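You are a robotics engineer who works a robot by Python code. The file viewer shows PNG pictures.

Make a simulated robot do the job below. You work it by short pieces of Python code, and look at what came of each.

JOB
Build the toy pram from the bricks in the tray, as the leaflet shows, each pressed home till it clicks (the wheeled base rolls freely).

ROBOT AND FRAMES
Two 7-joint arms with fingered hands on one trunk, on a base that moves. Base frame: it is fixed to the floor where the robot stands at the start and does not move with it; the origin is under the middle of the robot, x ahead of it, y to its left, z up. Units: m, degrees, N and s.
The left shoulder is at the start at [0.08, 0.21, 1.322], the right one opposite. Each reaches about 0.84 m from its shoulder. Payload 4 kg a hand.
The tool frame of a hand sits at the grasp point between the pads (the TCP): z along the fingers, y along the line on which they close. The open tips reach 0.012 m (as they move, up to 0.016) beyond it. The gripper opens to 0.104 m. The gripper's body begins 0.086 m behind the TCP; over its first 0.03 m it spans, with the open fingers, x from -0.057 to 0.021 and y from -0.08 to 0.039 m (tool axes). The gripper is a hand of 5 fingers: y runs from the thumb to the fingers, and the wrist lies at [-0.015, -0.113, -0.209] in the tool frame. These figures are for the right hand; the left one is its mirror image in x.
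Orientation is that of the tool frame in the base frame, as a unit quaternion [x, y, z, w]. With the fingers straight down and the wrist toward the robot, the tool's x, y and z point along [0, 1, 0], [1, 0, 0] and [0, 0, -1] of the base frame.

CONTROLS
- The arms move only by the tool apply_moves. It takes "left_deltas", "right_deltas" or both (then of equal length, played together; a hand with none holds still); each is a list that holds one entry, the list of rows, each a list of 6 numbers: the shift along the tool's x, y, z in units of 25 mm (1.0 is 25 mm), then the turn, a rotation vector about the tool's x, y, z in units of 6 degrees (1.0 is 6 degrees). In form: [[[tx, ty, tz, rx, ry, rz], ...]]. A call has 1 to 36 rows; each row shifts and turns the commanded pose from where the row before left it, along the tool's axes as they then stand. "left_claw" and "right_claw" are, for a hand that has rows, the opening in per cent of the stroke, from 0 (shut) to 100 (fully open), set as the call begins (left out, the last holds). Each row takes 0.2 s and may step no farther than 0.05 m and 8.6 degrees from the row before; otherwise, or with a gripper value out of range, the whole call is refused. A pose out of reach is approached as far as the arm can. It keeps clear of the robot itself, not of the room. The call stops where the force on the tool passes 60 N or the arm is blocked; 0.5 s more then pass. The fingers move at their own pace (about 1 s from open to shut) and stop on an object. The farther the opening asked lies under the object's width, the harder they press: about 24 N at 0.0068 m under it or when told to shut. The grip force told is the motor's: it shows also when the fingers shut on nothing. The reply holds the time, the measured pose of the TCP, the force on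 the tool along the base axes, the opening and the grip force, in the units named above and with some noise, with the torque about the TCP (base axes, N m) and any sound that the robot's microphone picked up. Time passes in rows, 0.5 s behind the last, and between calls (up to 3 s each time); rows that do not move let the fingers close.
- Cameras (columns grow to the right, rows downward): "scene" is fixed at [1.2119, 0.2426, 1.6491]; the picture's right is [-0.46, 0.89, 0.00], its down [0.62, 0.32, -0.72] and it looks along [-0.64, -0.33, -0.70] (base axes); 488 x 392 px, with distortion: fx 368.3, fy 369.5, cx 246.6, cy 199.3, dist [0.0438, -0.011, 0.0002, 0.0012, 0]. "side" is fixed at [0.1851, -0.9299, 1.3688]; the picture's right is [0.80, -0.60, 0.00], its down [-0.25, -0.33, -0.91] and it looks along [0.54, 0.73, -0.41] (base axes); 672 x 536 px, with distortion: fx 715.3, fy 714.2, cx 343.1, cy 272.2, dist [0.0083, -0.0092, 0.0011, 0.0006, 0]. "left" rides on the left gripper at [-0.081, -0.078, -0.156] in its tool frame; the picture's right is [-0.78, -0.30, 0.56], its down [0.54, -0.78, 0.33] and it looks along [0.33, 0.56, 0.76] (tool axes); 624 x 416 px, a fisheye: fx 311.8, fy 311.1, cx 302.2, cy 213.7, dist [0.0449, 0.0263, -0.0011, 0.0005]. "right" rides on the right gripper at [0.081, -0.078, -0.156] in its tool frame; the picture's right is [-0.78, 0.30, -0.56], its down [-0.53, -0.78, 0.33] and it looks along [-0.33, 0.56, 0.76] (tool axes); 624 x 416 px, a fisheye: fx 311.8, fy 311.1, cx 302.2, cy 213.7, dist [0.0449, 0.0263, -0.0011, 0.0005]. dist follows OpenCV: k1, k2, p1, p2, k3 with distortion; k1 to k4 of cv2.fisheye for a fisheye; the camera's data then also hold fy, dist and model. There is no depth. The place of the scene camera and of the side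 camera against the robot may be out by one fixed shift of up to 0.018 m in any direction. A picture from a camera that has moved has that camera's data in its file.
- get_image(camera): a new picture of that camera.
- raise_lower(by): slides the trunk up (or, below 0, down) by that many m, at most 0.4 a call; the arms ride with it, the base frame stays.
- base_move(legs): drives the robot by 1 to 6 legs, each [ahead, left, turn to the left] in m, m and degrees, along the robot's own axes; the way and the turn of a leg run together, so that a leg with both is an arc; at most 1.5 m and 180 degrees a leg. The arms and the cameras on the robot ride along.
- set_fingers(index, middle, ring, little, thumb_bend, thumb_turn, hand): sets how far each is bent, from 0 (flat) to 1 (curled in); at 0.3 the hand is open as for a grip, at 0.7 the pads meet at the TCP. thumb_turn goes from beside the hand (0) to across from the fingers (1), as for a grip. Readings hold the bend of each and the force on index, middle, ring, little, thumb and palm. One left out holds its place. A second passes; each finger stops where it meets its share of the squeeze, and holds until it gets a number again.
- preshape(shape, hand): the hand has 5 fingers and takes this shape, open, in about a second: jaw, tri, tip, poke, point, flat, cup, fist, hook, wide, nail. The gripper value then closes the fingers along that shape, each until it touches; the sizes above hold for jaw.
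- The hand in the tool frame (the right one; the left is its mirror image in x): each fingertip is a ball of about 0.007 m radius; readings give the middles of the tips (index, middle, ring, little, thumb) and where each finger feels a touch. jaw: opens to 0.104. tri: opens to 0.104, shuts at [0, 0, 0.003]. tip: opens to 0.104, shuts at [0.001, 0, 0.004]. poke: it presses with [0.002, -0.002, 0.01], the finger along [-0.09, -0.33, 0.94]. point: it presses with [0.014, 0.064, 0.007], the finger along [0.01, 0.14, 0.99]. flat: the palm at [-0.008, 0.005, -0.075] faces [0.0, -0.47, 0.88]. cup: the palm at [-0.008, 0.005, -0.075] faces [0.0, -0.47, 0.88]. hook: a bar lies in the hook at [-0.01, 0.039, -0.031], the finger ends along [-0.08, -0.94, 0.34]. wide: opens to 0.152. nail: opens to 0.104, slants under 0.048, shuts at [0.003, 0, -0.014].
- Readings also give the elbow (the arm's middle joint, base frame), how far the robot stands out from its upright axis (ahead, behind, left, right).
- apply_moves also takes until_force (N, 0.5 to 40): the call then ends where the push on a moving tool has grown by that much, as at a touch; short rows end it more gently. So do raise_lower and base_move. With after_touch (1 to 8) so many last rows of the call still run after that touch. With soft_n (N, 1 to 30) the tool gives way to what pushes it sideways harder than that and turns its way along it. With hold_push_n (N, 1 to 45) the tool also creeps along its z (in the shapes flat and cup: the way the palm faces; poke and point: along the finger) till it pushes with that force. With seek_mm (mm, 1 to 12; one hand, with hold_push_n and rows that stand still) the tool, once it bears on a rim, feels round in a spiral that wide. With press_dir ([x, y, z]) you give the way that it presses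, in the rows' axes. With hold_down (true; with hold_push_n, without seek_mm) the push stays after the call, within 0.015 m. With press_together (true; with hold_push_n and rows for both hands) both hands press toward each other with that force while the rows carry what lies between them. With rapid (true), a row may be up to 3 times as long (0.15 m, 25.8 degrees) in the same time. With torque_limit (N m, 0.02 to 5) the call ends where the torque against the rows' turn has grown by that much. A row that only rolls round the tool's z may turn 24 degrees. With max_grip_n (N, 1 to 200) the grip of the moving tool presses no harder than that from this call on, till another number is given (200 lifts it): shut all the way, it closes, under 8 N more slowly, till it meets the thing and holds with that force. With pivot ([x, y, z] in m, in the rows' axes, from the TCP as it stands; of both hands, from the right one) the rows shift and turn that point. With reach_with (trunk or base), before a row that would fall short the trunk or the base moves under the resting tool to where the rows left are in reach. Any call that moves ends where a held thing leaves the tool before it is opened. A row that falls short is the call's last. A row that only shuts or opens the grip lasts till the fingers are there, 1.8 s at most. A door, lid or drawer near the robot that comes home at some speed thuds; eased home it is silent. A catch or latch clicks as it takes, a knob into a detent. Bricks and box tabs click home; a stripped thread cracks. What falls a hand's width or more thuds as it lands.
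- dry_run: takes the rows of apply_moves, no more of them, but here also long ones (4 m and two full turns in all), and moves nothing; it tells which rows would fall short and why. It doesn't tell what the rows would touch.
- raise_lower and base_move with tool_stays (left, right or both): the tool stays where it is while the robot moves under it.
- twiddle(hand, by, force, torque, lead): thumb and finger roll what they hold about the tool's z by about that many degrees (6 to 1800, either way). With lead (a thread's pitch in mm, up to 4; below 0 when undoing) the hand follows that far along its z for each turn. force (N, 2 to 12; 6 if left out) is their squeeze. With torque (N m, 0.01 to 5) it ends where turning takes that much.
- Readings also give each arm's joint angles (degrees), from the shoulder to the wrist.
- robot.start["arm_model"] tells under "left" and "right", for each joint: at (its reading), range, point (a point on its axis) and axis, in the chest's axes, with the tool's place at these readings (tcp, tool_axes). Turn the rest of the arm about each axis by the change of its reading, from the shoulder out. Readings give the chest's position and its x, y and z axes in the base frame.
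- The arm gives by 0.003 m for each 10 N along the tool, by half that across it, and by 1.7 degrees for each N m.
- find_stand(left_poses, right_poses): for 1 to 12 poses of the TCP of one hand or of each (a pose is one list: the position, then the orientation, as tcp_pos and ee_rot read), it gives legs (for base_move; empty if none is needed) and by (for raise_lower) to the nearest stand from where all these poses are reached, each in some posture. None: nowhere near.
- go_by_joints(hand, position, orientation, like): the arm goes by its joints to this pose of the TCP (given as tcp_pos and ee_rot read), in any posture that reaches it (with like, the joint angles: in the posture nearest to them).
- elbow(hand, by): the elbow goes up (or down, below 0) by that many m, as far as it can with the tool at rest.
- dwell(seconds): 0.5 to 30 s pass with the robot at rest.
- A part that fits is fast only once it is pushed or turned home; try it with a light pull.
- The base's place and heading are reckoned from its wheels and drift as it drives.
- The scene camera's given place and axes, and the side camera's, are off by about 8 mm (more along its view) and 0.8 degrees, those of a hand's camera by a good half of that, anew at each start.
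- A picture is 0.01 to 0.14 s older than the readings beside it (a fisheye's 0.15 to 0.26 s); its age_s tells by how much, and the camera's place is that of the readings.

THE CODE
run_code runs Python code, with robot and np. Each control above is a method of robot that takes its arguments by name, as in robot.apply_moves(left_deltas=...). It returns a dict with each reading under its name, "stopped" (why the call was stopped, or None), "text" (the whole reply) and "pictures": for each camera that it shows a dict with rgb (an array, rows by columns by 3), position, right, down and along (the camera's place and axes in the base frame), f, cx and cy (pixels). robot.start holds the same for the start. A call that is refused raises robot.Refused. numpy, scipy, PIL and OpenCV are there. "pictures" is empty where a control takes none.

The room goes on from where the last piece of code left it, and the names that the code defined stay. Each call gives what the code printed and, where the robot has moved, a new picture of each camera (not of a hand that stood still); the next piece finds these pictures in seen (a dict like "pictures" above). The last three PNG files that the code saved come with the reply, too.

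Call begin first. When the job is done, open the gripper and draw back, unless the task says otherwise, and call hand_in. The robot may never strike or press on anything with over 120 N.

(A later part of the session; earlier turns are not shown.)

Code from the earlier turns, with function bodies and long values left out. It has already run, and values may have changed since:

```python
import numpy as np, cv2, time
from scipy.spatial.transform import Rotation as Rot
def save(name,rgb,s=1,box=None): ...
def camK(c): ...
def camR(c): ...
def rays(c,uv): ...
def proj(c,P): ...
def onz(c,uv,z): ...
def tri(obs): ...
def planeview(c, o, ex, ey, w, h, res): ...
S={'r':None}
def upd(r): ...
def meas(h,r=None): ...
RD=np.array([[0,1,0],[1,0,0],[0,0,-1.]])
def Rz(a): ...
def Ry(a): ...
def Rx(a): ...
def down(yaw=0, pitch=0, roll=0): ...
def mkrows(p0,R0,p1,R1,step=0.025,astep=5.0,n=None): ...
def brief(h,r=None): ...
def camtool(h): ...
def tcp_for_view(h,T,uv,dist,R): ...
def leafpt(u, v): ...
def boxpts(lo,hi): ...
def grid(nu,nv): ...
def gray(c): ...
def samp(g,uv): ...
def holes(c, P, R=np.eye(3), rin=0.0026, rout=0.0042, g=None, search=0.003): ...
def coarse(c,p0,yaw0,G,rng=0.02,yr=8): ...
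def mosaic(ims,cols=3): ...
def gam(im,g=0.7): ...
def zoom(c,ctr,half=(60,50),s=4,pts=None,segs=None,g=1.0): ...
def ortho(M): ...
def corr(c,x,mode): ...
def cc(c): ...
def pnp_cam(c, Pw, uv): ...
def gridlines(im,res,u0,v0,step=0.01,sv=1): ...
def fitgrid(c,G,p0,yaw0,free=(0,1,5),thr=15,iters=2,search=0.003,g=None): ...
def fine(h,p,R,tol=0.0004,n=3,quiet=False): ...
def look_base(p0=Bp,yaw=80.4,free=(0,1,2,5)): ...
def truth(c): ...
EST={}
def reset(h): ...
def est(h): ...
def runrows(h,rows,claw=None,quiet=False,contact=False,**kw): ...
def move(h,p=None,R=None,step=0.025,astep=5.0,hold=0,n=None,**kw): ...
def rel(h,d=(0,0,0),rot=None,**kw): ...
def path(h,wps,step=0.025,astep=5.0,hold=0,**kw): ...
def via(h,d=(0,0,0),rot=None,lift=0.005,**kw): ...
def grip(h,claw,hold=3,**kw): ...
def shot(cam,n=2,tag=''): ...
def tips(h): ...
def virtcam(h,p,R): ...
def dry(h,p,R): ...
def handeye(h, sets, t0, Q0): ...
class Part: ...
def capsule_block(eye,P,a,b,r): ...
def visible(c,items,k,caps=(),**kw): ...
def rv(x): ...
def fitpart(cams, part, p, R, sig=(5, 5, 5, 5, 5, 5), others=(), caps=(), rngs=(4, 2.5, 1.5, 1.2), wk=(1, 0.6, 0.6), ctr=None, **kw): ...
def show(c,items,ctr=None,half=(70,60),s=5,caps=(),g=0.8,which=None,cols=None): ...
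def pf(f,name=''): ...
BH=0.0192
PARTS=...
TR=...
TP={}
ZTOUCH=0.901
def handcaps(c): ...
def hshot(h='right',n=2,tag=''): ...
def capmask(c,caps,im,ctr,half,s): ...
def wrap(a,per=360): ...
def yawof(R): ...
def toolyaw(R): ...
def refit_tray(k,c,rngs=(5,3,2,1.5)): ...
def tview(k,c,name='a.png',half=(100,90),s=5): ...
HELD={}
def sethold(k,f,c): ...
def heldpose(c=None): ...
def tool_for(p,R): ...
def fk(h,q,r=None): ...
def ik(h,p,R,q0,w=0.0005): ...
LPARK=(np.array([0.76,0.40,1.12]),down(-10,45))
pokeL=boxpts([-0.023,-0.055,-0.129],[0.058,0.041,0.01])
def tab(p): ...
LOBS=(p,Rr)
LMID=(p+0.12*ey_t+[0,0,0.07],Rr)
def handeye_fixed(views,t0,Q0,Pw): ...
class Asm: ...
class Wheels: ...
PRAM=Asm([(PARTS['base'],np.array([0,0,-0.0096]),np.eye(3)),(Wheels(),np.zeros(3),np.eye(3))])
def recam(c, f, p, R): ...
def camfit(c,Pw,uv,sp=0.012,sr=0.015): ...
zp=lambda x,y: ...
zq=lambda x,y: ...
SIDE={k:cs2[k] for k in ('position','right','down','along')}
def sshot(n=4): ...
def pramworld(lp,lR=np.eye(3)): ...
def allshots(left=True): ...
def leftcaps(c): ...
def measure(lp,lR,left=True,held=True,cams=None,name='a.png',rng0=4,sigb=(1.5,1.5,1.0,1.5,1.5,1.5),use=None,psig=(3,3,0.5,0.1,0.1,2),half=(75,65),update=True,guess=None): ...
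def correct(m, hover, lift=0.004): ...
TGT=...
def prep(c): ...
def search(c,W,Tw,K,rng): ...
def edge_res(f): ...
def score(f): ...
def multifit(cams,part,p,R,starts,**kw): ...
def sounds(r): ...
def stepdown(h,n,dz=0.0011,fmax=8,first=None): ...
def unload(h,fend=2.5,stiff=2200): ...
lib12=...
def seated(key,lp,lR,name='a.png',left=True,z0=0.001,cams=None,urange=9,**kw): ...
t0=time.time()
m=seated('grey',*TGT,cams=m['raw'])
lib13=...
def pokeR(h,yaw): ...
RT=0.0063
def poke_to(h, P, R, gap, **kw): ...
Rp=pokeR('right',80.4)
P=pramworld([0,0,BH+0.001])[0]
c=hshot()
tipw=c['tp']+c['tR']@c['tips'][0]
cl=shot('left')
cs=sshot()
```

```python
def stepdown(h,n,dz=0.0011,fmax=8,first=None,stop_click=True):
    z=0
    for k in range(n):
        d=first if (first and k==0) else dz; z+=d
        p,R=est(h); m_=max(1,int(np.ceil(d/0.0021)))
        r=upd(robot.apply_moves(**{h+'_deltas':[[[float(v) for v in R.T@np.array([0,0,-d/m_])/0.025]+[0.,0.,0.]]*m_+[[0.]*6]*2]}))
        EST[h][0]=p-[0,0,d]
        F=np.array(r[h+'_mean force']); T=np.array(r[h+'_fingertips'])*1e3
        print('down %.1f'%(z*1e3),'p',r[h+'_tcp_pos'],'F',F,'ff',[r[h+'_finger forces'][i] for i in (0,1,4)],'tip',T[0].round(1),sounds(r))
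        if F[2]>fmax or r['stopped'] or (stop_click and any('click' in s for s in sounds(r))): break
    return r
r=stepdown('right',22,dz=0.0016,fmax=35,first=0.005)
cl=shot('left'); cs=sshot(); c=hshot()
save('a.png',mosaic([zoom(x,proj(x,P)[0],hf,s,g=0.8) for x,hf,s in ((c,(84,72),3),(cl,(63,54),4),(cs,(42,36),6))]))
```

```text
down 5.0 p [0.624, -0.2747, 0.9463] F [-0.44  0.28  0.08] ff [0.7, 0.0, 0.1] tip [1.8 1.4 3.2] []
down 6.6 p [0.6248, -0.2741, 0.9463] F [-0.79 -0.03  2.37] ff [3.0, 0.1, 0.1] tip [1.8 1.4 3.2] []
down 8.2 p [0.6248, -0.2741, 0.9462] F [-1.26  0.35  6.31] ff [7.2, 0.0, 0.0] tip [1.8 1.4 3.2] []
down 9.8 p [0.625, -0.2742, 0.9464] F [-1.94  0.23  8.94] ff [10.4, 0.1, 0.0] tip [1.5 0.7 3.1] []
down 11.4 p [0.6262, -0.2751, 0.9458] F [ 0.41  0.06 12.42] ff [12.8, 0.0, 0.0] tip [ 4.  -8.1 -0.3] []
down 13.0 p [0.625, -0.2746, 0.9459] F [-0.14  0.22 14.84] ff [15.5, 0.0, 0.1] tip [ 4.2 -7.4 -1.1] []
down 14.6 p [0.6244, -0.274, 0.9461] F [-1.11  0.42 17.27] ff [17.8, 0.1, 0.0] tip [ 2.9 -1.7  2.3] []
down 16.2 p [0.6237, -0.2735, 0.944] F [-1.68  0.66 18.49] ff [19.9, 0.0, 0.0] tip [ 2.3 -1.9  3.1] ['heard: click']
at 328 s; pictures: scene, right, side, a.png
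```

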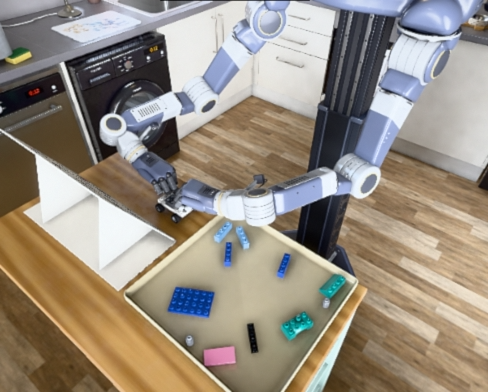

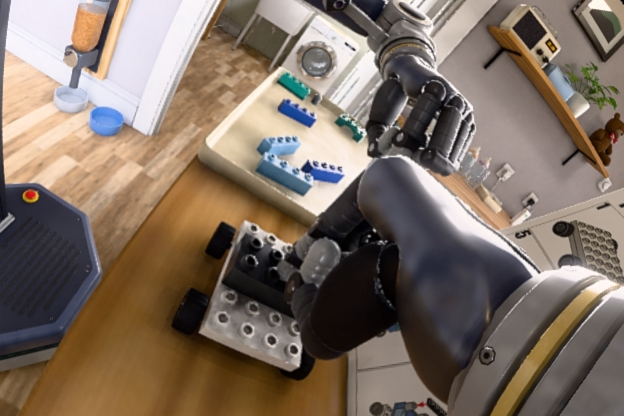

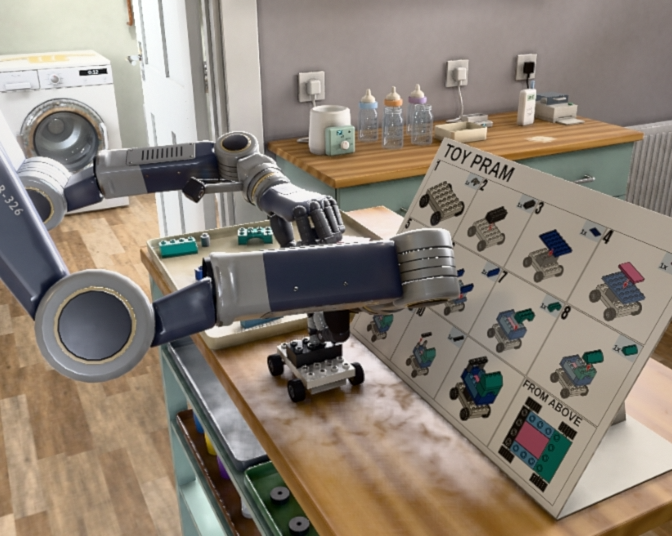

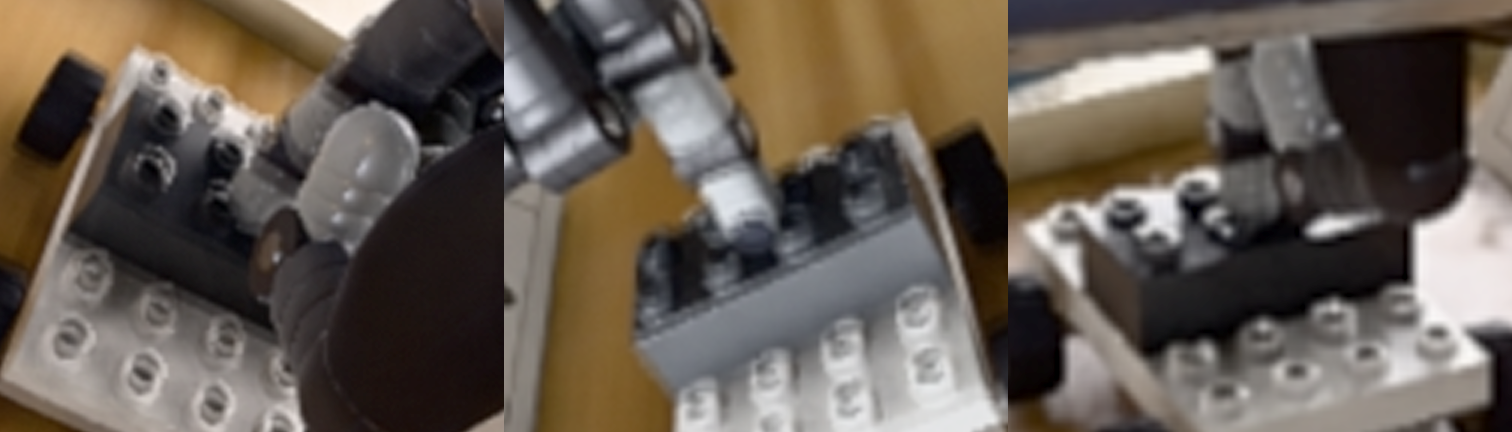

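```python
unload('right',fend=2.0,stiff=1700)
rel('right',(0,0,0.02),step=0.005)
move('right',est('right')[0]+[0,0,0.015],down(70),step=0.01)
upd(robot.preshape(shape='tri',hand='right'))
m=seated('grey',*TGT,z0=0,urange=15)
```

```text
unload F 19.65 up 9.3 []
  F 1.96
r p=[ 0.6236 -0.2739  0.9642] yaw=79.6 z=[-0.033  0.343 -0.939] F=[-0.7, -0.4, -0.3] M=[-0.01, 0.0, 0.02] w=0.0 g=0.1 ff=[0.1, 0.0, 0.1, 0.1, 0.0, 0.1] | right joints allow a turn about the tool's z of: [240.0, -90.0]
r p=[ 0.6248 -0.2742  0.9798] yaw=70.0 z=[ 0.001 -0.004 -1.   ] F=[-0.3, 0.0, 0.5] M=[-0.04, -0.02, 0.0] w=0.0 g=0.1 ff=[0.1, 0.0, 0.0, 0.1, 0.0, 0.1] | right joints allow a turn about the tool's z of: [150.0, -120.0]
   right pram dx [ 0.14  0.01 -0.19  0.07  0.06 -0.01] rms 0.23 inl 0.90 n 447
   left pram dx [-0.13 -0.3  -0.57  0.09  0.04 -0.2 ] rms 0.24 inl 0.83 n 342
   side pram dx [ 0.39  0.12  0.    0.06 -0.04 -0.1 ] rms 0.25 inl 0.92 n 319
pram moved [0.27 1.89 0.56] yaw 80.54 tilt [0.16 0.03]
   scores [345. 345. 345. 346. 346.] [0.1, 0.0, 0.0, 0.0, 0.0]
   right brick [0.08 0.04 0.21] [ 0.05 -0.39  0.13] sd [0.1  0.08 0.16] rms 0.32 inl 0.78 n 302
   left brick [-0.16  0.01  0.3 ] [ 0.07 -0.54 -0.2 ] sd [0.08 0.24 0.28] rms 0.27 inl 0.87 n 219
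   side brick [ 0.09 -0.06  0.3 ] [ 0.05 -0.55  0.14] sd [0.2  0.28 0.45] rms 0.25 inl 0.86 n 212
BRICK off (u,v,z) mm [0.04 0.04 0.32] rot [ 0.05 -0.5   0.08] sd [0.06 0.09 0.07 0.24 0.18 0.14] rms 0.29 inl 0.83
at 336 s; pictures: scene, right, side, a.png
```

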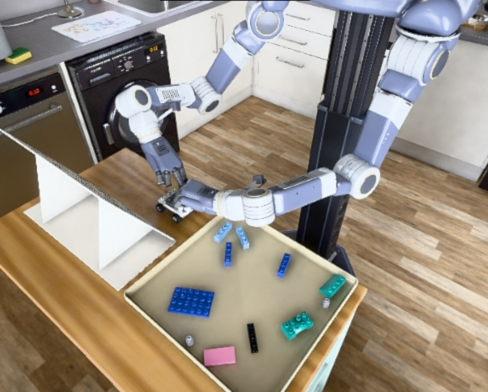

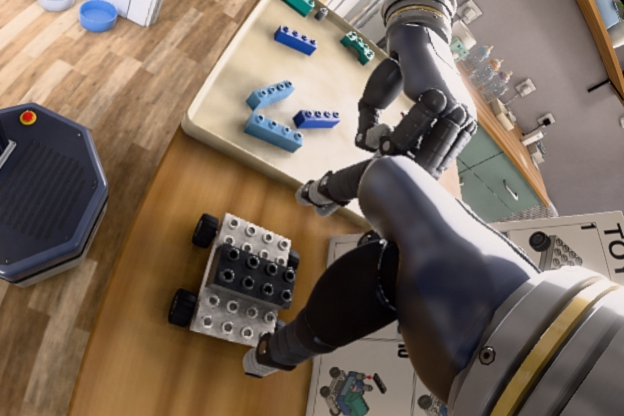

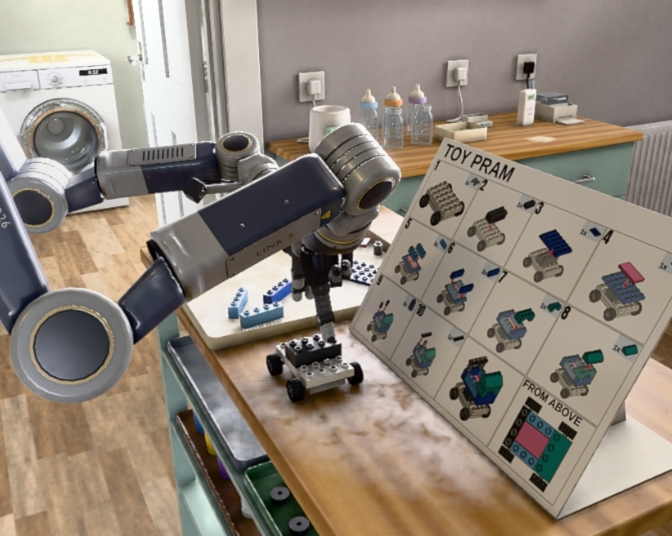

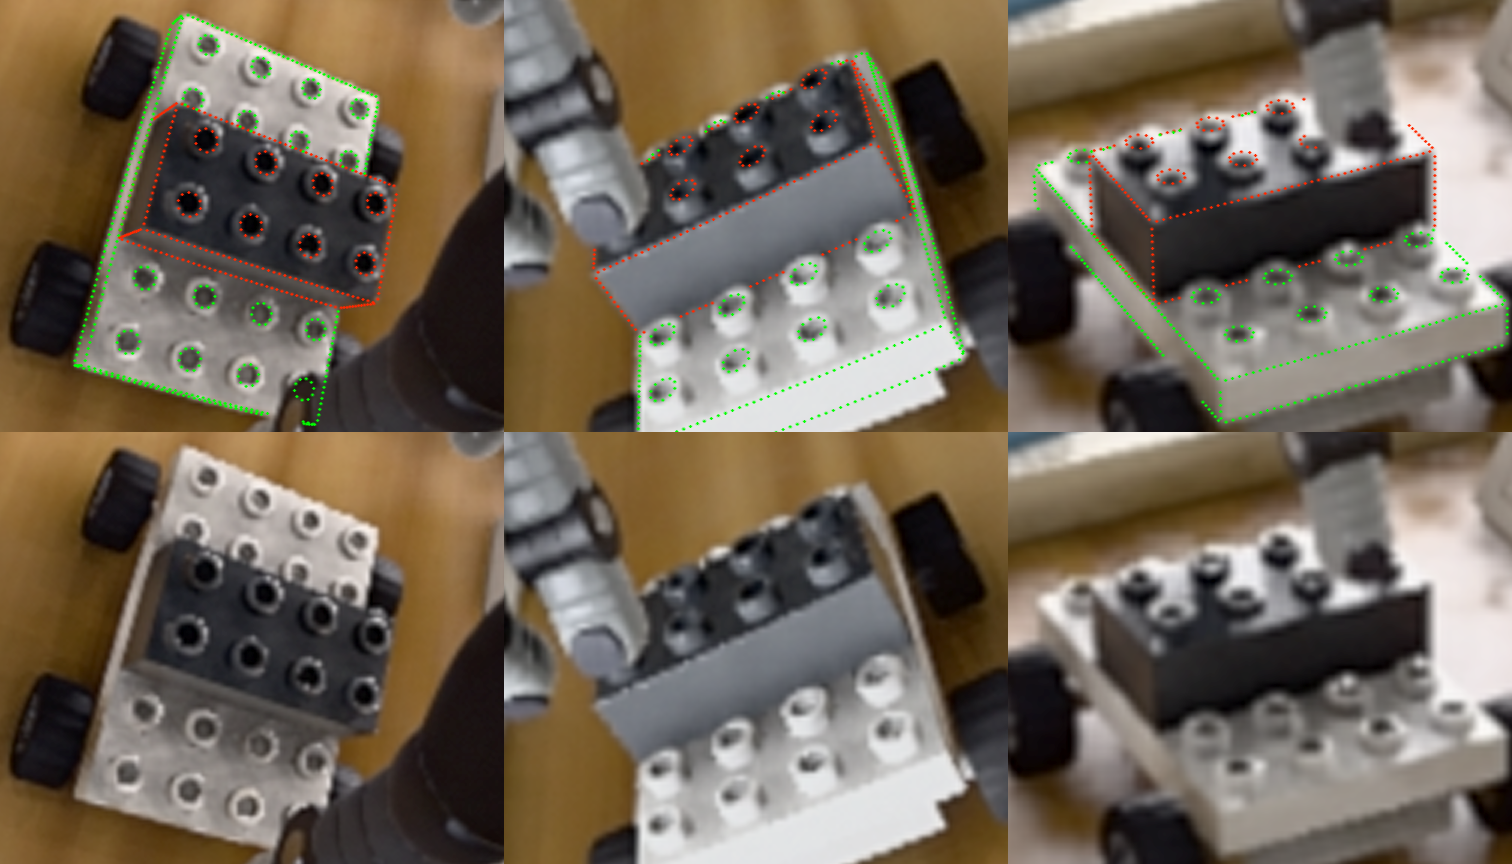

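```python
PRAM.items.append((PARTS['grey'],np.array([0,0,0.]),Rz(90)))
def left_out():
    path('left',[LMID,LPARK],step=0.03,astep=6,quiet=True); print('left elbow',S['r']['left_elbow'],S['r']['left_joint angles'])
def left_in(dz=0):
    path('left',[LMID+(0.03,),(LOBS[0]+[0,0,dz],LOBS[1],0.015)],astep=6,quiet=True); via('left',quiet=True); print('left elbow',S['r']['left_elbow'],S['r']['left_joint angles'])
left_out()
f=TP['plate']; yw=f['yaw']+90
path('right',[([0.63,-0.26,1.0],down(50)),([0.72,-0.10,0.99],down(yw)),(np.r_[f['p'][:2],0.95],down(yw))],claw=82,step=0.025); via('right',quiet=True)
c=hshot(); f=refit_tray('plate',c); tview('plate',c); print(S['r']['right_elbow'],S['r']['right_joint angles'])
```

```text
left elbow [0.3789, 0.2496, 1.0335] [39.5, 21.0, 20.6, 97.7, 61.4, -70.5, -57.2]
r p=[ 0.8646 -0.0572  0.9482] yaw=20.0 z=[-0.002 -0.003 -1.   ] F=[0.0, 0.1, -0.9] M=[0.02, -0.02, 0.0] w=0.0844 g=0.1 ff=[0.0, 0.1, 0.0, 0.0, 0.0, 0.1] | right joints allow a turn about the tool's z of: [60.0, -30.0]
plate p [ 0.8638 -0.0609  0.8883] yaw -70.07 tilt [0. 0.] sd [0.1  0.05 0.21 0.   0.   0.08] rms 0.36 inl 0.74 n 499
[0.4833, -0.2261, 1.1588] [-7.0, 59.9, -43.3, 34.8, 36.0, -49.9, 0.6]
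at 347 s; pictures: scene, right, left, side, a.png
```

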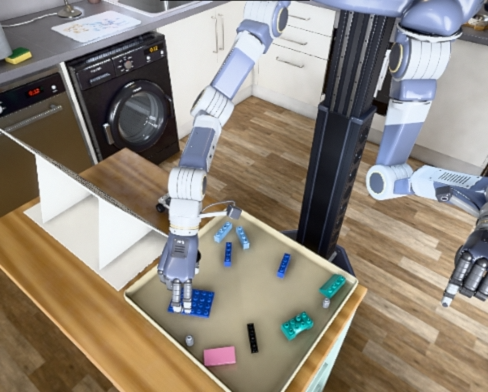

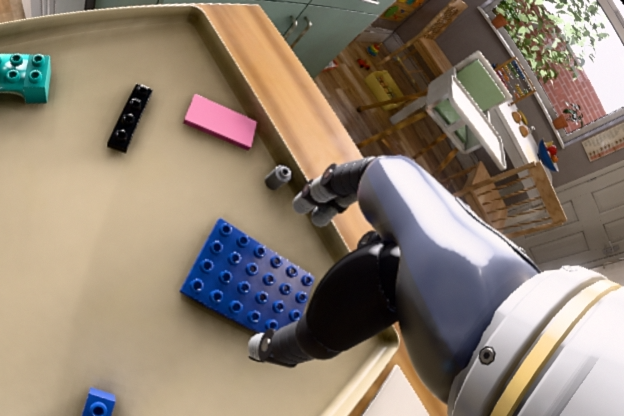

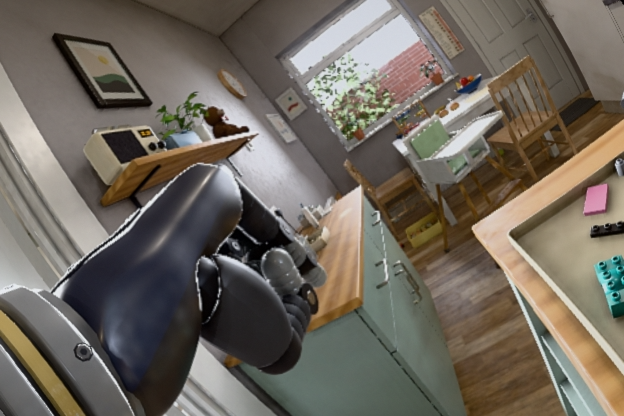

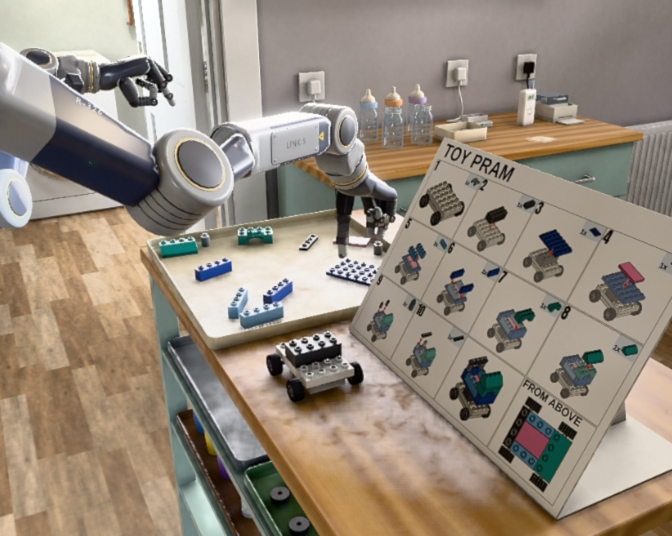

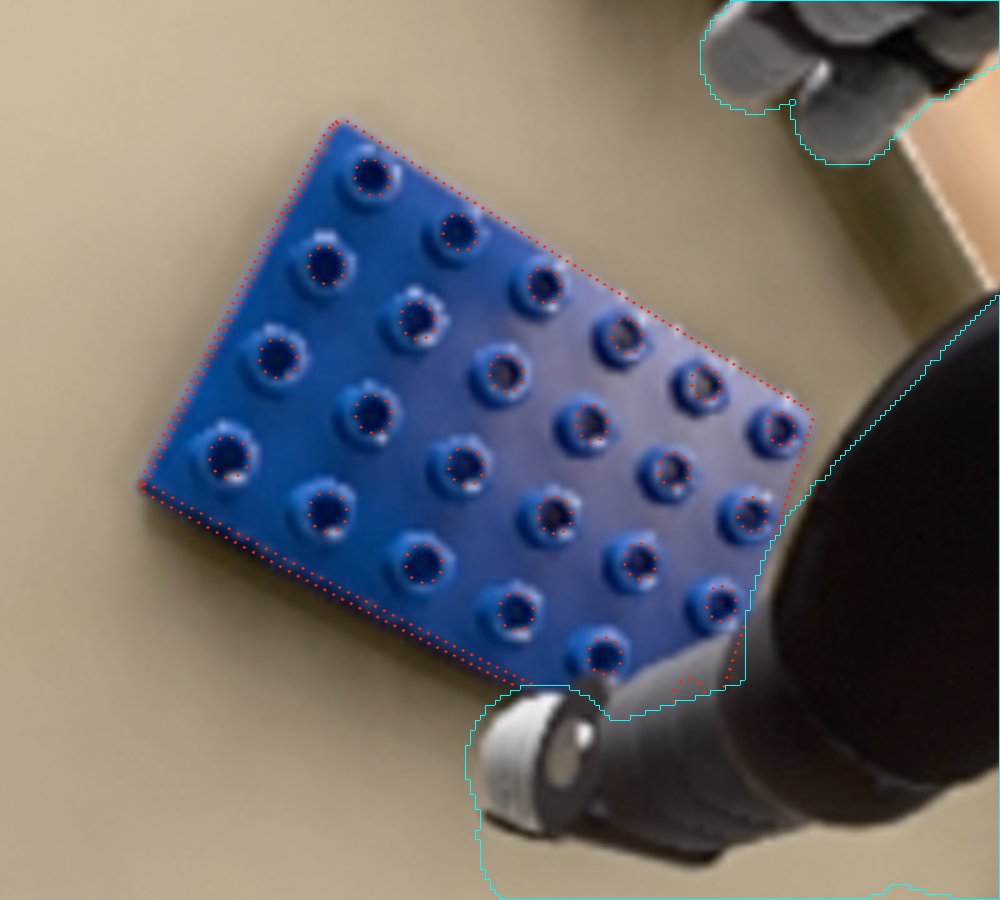

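```python
def touchdown(h,nmax=6,dz=0.0011,f=0.8):
    for k in range(nmax):
        r=rel(h,(0,0,-dz),hold=2,quiet=True); ff=r[h+'_finger forces']
        print('  z',est(h)[0][2].round(4),r[h+'_mean force'],ff)
        if r[h+'_mean force'][2]>f or max(ff)>f*0.7: return True
    return False
f=TP['plate']; yw=f['yaw']+90
print(dry('right',np.r_[f['p'][:2],0.90],down(yw)))
move('right',np.r_[f['p'][:2],0.915],down(yw),step=0.01,claw=73,until_force=3)
c0=hshot(); f=refit_tray('plate',c0); yw=f['yaw']+90
move('right',np.r_[f['p'][:2],ZTOUCH+0.003],down(yw),step=0.004,until_force=3,hold=1)
touchdown('right')
c0=hshot(); f=refit_tray('plate',c0)
print('brick in tool',(c0['tR'].T@(f['p']-c0['tp'])*1e3).round(1), c0['tips'][[0,1,4]]*1e3)
grip('right',0,max_grip_n=5); grip('right',0,max_grip_n=14)
c1=hshot(); f=refit_tray('plate',c1,(3,2,1.5))
print('brick in tool',(c1['tR'].T@(f['p']-c1['tp'])*1e3).round(1), c1['tips'][[0,1,4]]*1e3,S['r'].get('right_touch'))
tview('plate',c1)
```

```text
every row is in reach
r p=[ 0.8626 -0.0623  0.9141] yaw=20.0 z=[-0.001 -0.002 -1.   ] F=[-0.6, 0.0, 0.5] M=[-0.01, -0.01, 0.02] w=0.0786 g=0.0 ff=[0.1, 0.1, 0.0, 0.0, 0.0, 0.0] | right joints allow a turn about the tool's z of: [50.0, -20.0]
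plate p [ 0.8635 -0.0605  0.8887] yaw -70.04 tilt [-0.  0.] sd [0.11 0.05 0.2  0.   0.   0.09] rms 0.35 inl 0.75 n 443
r p=[ 0.8635 -0.0606  0.9033] yaw=20.0 z=[-0.001 -0.002 -1.   ] F=[0.8, 0.2, -0.6] M=[0.01, 0.03, -0.01] w=0.0786 g=0.1 ff=[0.0, 0.1, 0.0, 0.0, 0.0, 0.0] | right joints allow a turn about the tool's z of: [50.0, -20.0]
  z 0.9027 [-0.15, -0.48, -0.43] [0.0, 0.0, 0.0, 0.0, 0.0, 0.1]
  z 0.9015 [0.05, 0.17, 0.11] [0.0, 0.0, 0.0, 0.0, 0.0, 0.0]
  z 0.9004 [-0.12, -0.19, 1.34] [0.0, 1.6, 0.1, 0.0, 0.0, 0.0]
plate p [ 0.8628 -0.0615  0.8874] yaw -70.09 tilt [0. 0.] sd [0.11 0.05 0.19 0.   0.   0.09] rms 0.31 inl 0.84 n 406
brick in tool [-0.3 -1.1 13. ] [[  6.9  45.5   3.6]
 [ -9.1  44.6   4. ]
 [  0.  -46.3   3.1]]
r p=[ 0.8632 -0.0616  0.9006] yaw=19.8 z=[ 0.    -0.003 -1.   ] F=[-0.2, -0.9, 3.3] M=[-0.05, 0.0, 0.01] w=0.0582 g=4.8 ff=[2.2, 2.8, 0.0, 0.0, 5.0, 0.1] | right joints allow a turn about the tool's z of: [50.0, -10.0]
r p=[ 0.8633 -0.0616  0.9006] yaw=19.8 z=[-0.001 -0.002 -1.   ] F=[1.1, -0.4, 4.6] M=[0.02, 0.04, 0.01] w=0.0581 g=5.2 ff=[2.5, 2.6, 0.1, 0.1, 5.1, 0.1] | right joints allow a turn about the tool's z of: [50.0, -10.0]
plate p [ 0.8625 -0.062   0.8875] yaw -69.89 tilt [0. 0.] sd [0.12 0.05 0.21 0.   0.   0.09] rms 0.33 inl 0.81 n 359
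brick in tool [-0.1 -0.8 13.1] [[  9.3  34.4   4.5]
 [ -8.7  35.4   4.4]
 [  0.4 -39.    3.6]] [[0.0087, 0.0304, 0.0063], [-0.0094, 0.0306, 0.0062], None, None, [0.0003, -0.0328, 0.0057]]
at 357 s; pictures: scene, right, side, a.png
```

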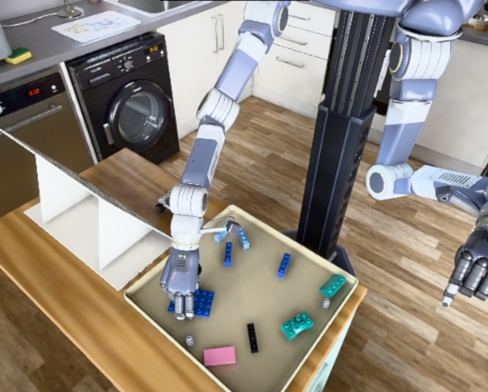

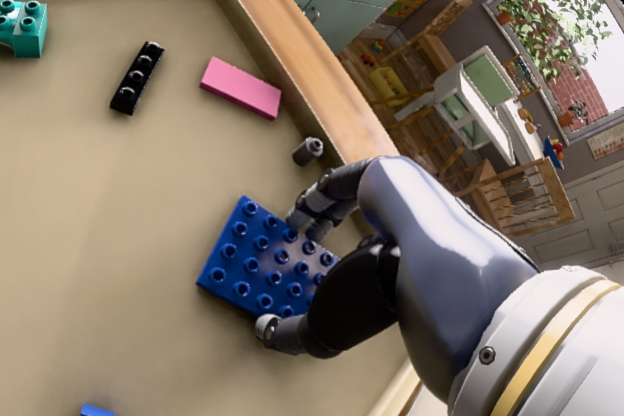

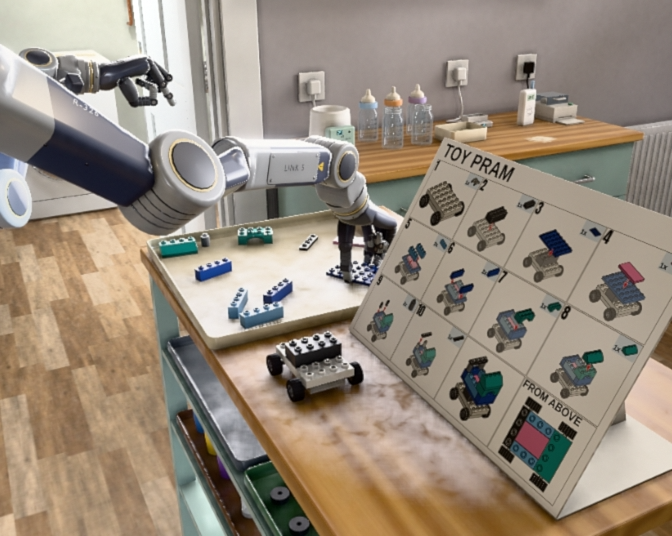

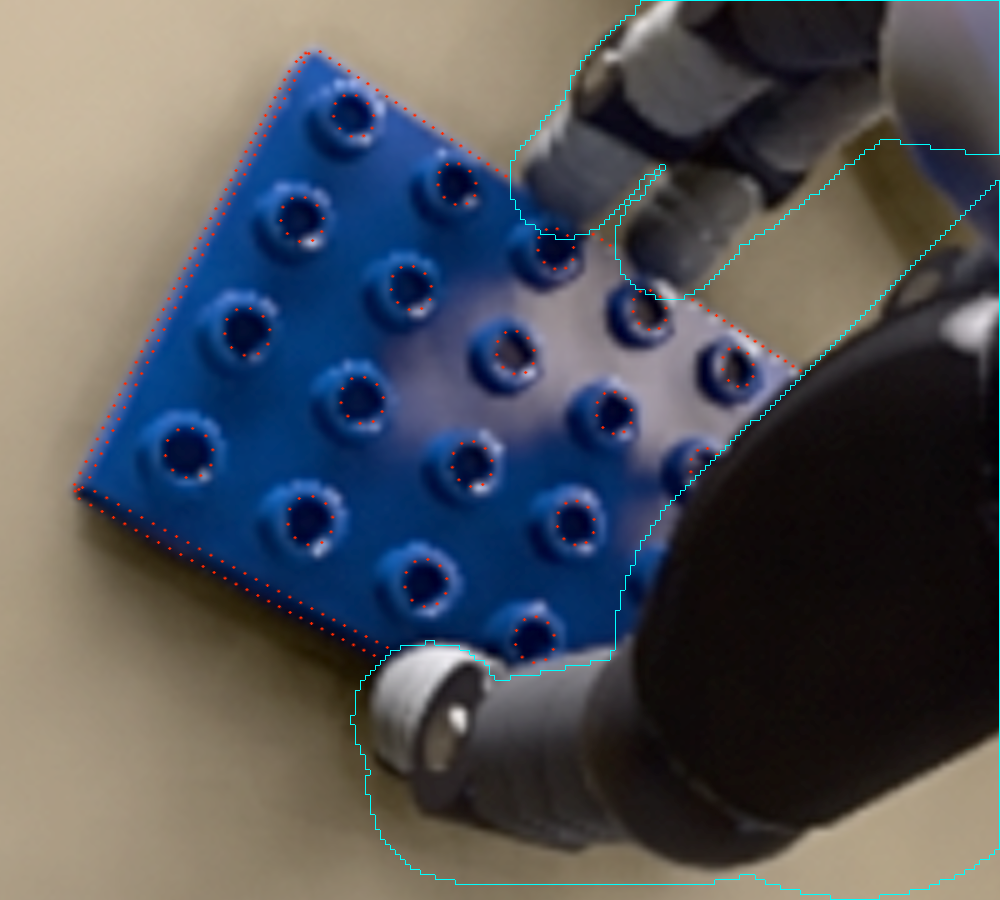

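```python
sethold('plate',f,c1)
rel('right',(0,0,0.010),step=0.002,hold=2)
c=hshot(); p,R=heldpose(c)
ray=(c['position']-p)/np.linalg.norm(c['position']-p)
f=multifit([c],HELD['part'],p,R,[ray*d*1e-3 for d in (-2,0,2)]+[np.array([0,0,-d*1e-3]) for d in (2,4,9)],sig=(2,2,2,3,3,3),rngs=(3,2,1.5,1.2)); pf(f); print(f['scores'])
print((c['tR'].T@(f['p']-c['tp'])*1e3).round(1),S['r'].get('right_touch'))
cs=sshot()
save('a.png',mosaic([show(c,[(HELD['part'],f['p'],f['R'])],half=(90,80),s=4),zoom(cs,proj(cs,f['p'])[0],(45,40),8)],2))
```

```text
held plate t [-0.09 -0.85 13.09] long axis [-1.      0.0056  0.0011] up [-0.0012 -0.0016 -1.    ]
r p=[ 0.8634 -0.0609  0.9102] yaw=19.8 z=[ 0.    -0.003 -1.   ] F=[-1.3, -0.1, 2.7] M=[0.01, -0.09, -0.06] w=0.0389 g=10.4 ff=[2.2, 3.3, 0.0, 0.0, 6.8, 0.0] | right joints allow a turn about the tool's z of: [50.0, -20.0]
 p [ 0.8622 -0.0625  0.888 ] yaw -69.02 tilt [1.23 1.32] sd [0.19 0.06 0.37 0.31 0.3  0.12] rms 0.25 inl 0.86 n 355
[ 54.  51.  58.  60.  76. 151.]
[-1.  -2.  22.3] [[0.009, 0.0254, 0.0103], [-0.0069, 0.0254, 0.0119], None, None, [0.0007, -0.0304, 0.0105]]
at 359 s; pictures: scene, right, side, a.png
```

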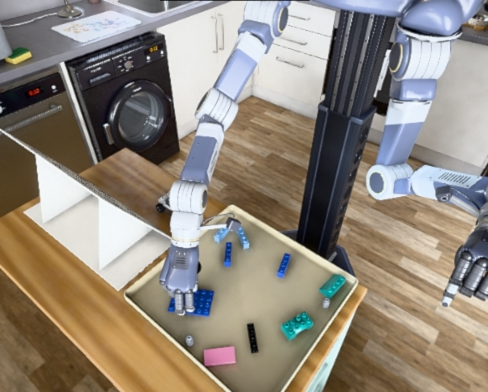

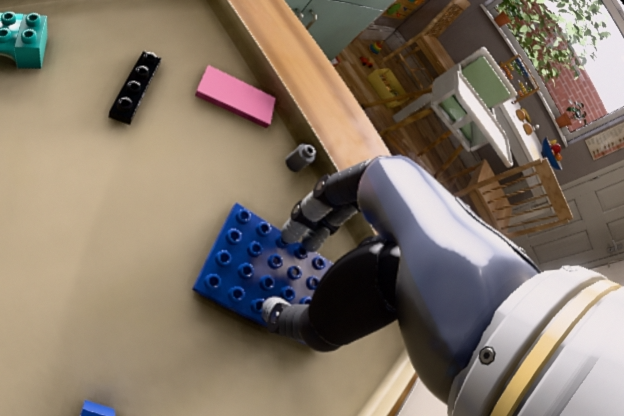

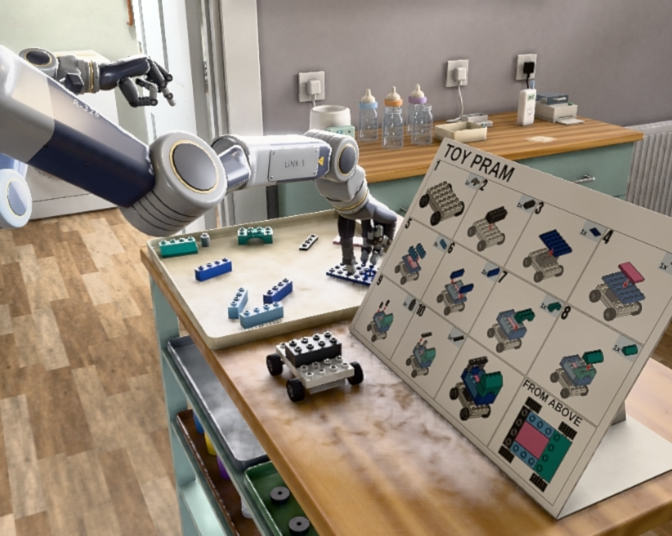

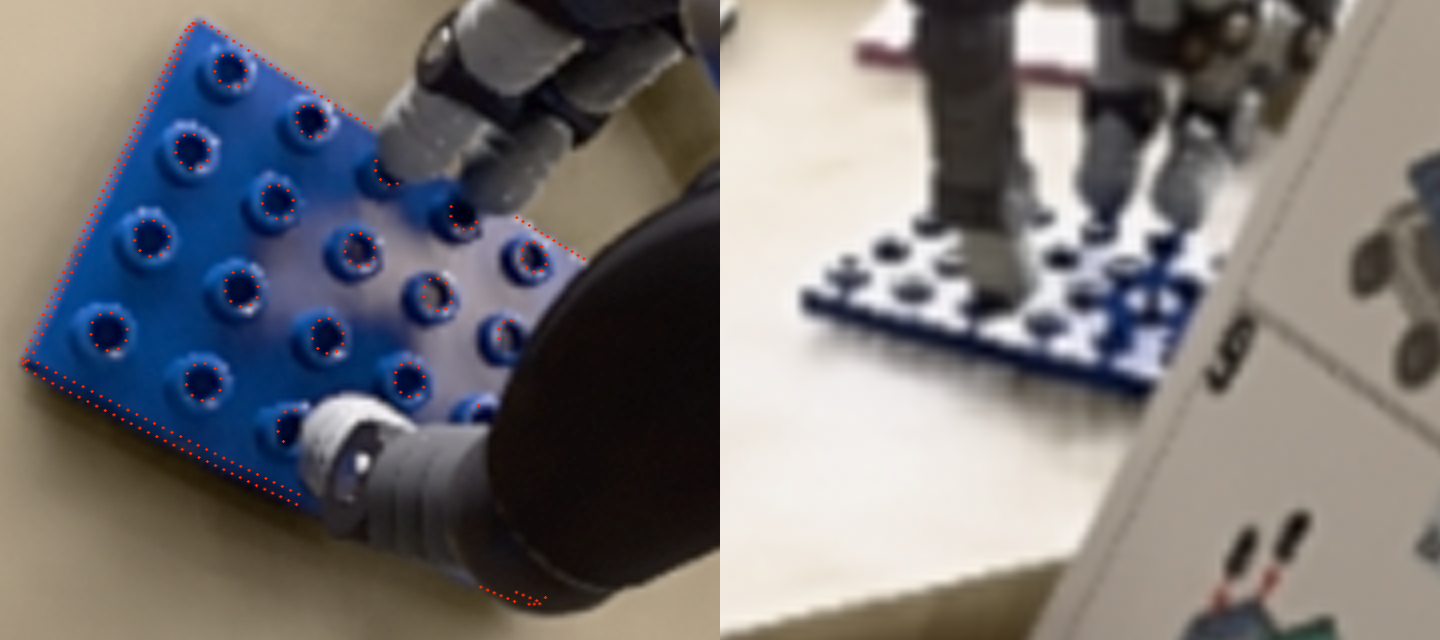

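```python
grip('right',73,max_grip_n=200)
rel('right',(0,0,0.05),step=0.01)
c=hshot(); f=refit_tray('plate',c)
pI=np.array([0.70,-0.05,1.05]); RI=down(-10)
move('right',pI,RI)
Rr=down(-75,50); T2=pI+[0,0,0.0]
p=tcp_for_view('left',T2,(500,250),0.19,Rr); vc=virtcam('left',p,Rr); pts=p+pokeL@Rr.T
print(tab(p),tab(vc['position']),tab(pI),((pts-pI)@RI).min(0),((pts-pI)@RI).max(0),dry('left',p,Rr))
for yaw,pitch,uv,dist in [(-60,55,(520,250),0.2),(-50,60,(540,280),0.18),(-50,70,(540,280),0.2)]:
    Rr=down(yaw,pitch); p=tcp_for_view('left',T2,uv,dist,Rr); vc=virtcam('left',p,Rr); pts=p+pokeL@Rr.T
    print(tab(p),'cam in right tool',(vc['position']-pI)@RI,((pts-pI)@RI).min(0),((pts-pI)@RI).max(0),dry('left',p,Rr)[:80])
```

```text
r p=[ 0.8635 -0.0609  0.9097] yaw=19.8 z=[-0.001 -0.002 -1.   ] F=[0.0, 0.0, 0.3] M=[0.01, -0.03, 0.01] w=0.0774 g=0.0 ff=[0.2, 0.1, 0.1, 0.1, 0.0, 0.1] | right joints allow a turn about the tool's z of: [50.0, -20.0]
r p=[ 0.8646 -0.0607  0.9599] yaw=19.8 z=[-0.001 -0.004 -1.   ] F=[0.1, 0.8, -0.1] M=[-0.01, 0.03, 0.01] w=0.0774 g=0.0 ff=[0.1, 0.0, 0.0, 0.1, 0.0, 0.0] | right joints allow a turn about the tool's z of: [60.0, -30.0]
plate p [ 0.8616 -0.0592  0.8884] yaw -72.33 tilt [0. 0.] sd [0.17 0.11 0.27 0.   0.   0.22] rms 0.40 inl 0.65 n 501
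r p=[ 0.7    -0.0498  1.0504] yaw=-10.3 z=[ 0.003  0.005 -1.   ] F=[-0.5, -0.6, 0.5] M=[0.02, 0.03, -0.03] w=0.0774 g=0.1 ff=[0.0, 0.0, 0.0, 0.0, 0.1, 0.0] | right joints allow a turn about the tool's z of: [40.0, -170.0]
[[0.793 0.11  1.095]] [[0.65  0.227 1.141]] [[0.699 0.067 1.05 ]] [ 0.0027  0.0169 -0.159 ] [0.1894 0.1614 0.0039] every row is in reach
[[0.782 0.147 1.104]] cam in right tool [ 0.1575 -0.0887 -0.0856] [ 0.0413 -0.0231 -0.1612] [ 0.2227  0.1475 -0.0029] every row is in reach
[[0.781 0.145 1.113]] cam in right tool [ 0.1254 -0.1015 -0.0798] [ 0.0414 -0.0391 -0.1627] [ 0.2117  0.1419 -0.0101] every row is in reach
[[0.761 0.167 1.12 ]] cam in right tool [ 0.1475 -0.1225 -0.0568] [ 0.067  -0.0605 -0.1524] [ 0.2341  0.1168 -0.0146] every row is in reach
at 365 s; pictures: scene, right, side
```

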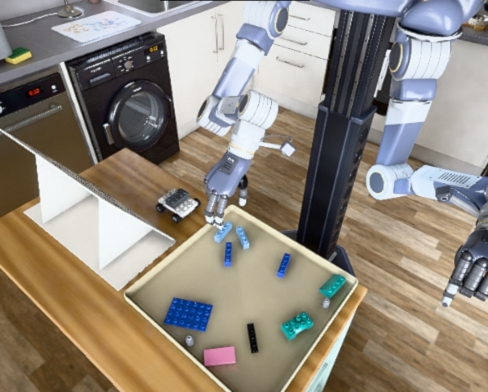

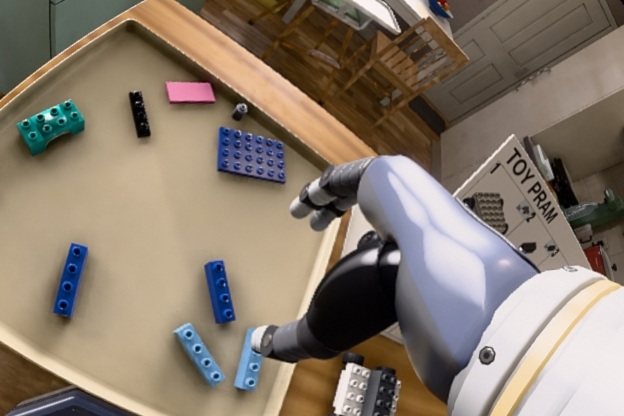

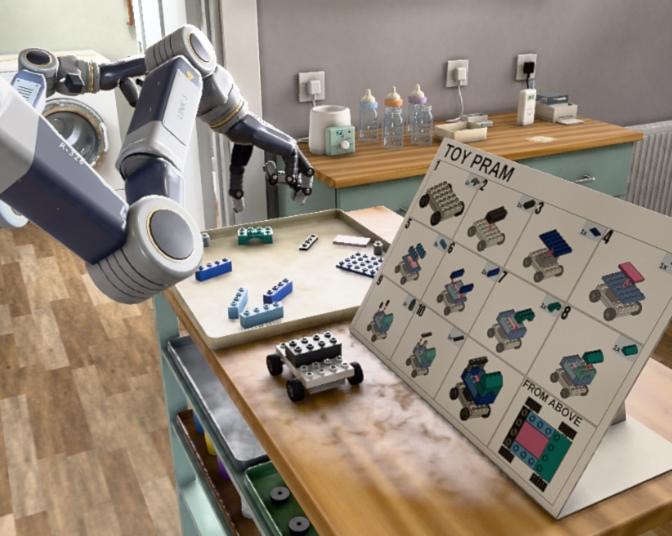

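```python
xa=np.array(SIDE['along']); za=np.cos(np.radians(35))*np.array(SIDE['down'])+np.sin(np.radians(35))*np.array(SIDE['right'])
RS=np.c_[xa,np.cross(za,xa),za]; pS=SIDE['position']+0.38*xa+0.03*np.array(SIDE['down'])+0.04*np.array(SIDE['right'])
print(pS,toolyaw(RS))
move('right',[0.55,-0.40,1.12],down(-15,20))
t=dry('right',pS,RS); print(t)
if t.startswith('every'):
    move('right',pS,RS); via('right',quiet=True); print(S['r']['right_elbow'],S['r']['right_joint angles'])
    def prof(tag):
        c=sshot(4); p,R=est('right')
        im=planeview(c,p+R@[0,-0.065,-0.045],R[:,1],R[:,2],0.13,0.065,0.00018); im=gridlines(gam(im),0.00018,-0.065,-0.045)
        for i in (0,4):
            t=S['r']['right_fingertips'][i]; cv2.circle(im,(int((t[1]+0.065)/0.00018),int((t[2]+0.045)/0.00018)),3,(255,0,0),-1)
        cv2.putText(im,tag,(300,60),0,0.6,(255,0,0),2); return im
    ims=[]
    upd(robot.preshape(shape='tip',hand='right')); grip('right',62,quiet=True); ims.append(prof('tip 62'))
    upd(robot.preshape(shape='nail',hand='right'))
    for cl_ in (62,54,46,38,24):
        grip('right',cl_,quiet=True); ims.append(prof('nail %d'%cl_)); print(cl_,S['r']['right_width'],S['r']['right_bend'],np.array(S['r']['right_fingertips'])[[0,4]]*1e3)
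    save('a.png',mosaic(ims,2))
```

```text
[ 0.421  -0.6701  1.1926] -21.125312189341766
r p=[ 0.5504 -0.4006  1.1196] yaw=-14.7 z=[ 0.33  -0.089 -0.94 ] F=[-0.6, 0.5, 0.5] M=[0.02, 0.0, -0.02] w=0.0774 g=0.1 ff=[0.0, 0.0, 0.0, 0.0, 0.1, 0.1] | right joints allow a turn about the tool's z of: [70.0, -220.0]
every row is in reach
r p=[ 0.421  -0.671   1.1919] yaw=-21.0 z=[ 0.259 -0.606 -0.753] F=[-0.5, 0.7, 0.1] M=[-0.01, -0.02, 0.02] w=0.0774 g=0.1 ff=[0.1, 0.0, 0.1, 0.1, 0.0, 0.1] | right joints allow a turn about the tool's z of: [260.0, -190.0]
[0.1898, -0.3458, 1.0596] [91.6, 33.4, -22.6, 108.1, 43.4, -68.0, -42.1]
62 0.0642 [0.47, 0.93, 0.95, 0.96, 0.38, 1.0] [[ -0.1  39.8  -1.8]
 [  0.6 -39.9  -3.9]]
54 0.0559 [0.53, 0.93, 0.95, 0.96, 0.38, 1.0] [[  0.3  35.4  -7.6]
 [  0.3 -35.8  -9.4]]
46 0.0471 [0.6, 0.93, 0.95, 0.96, 0.38, 1.0] [[  0.6  30.9 -14.7]
 [  1.3 -32.5 -14.1]]
38 0.0398 [0.66, 0.93, 0.95, 0.96, 0.43, 1.0] [[  2.4  26.3 -13.8]
 [  0.4 -27.8 -14.5]]
24 0.0249 [0.71, 0.93, 0.95, 0.96, 0.5, 1.0] [[  2.2  19.8 -13.9]
 [  2.4 -19.3 -15.2]]
at 385 s; pictures: scene, right, side, a.png
```

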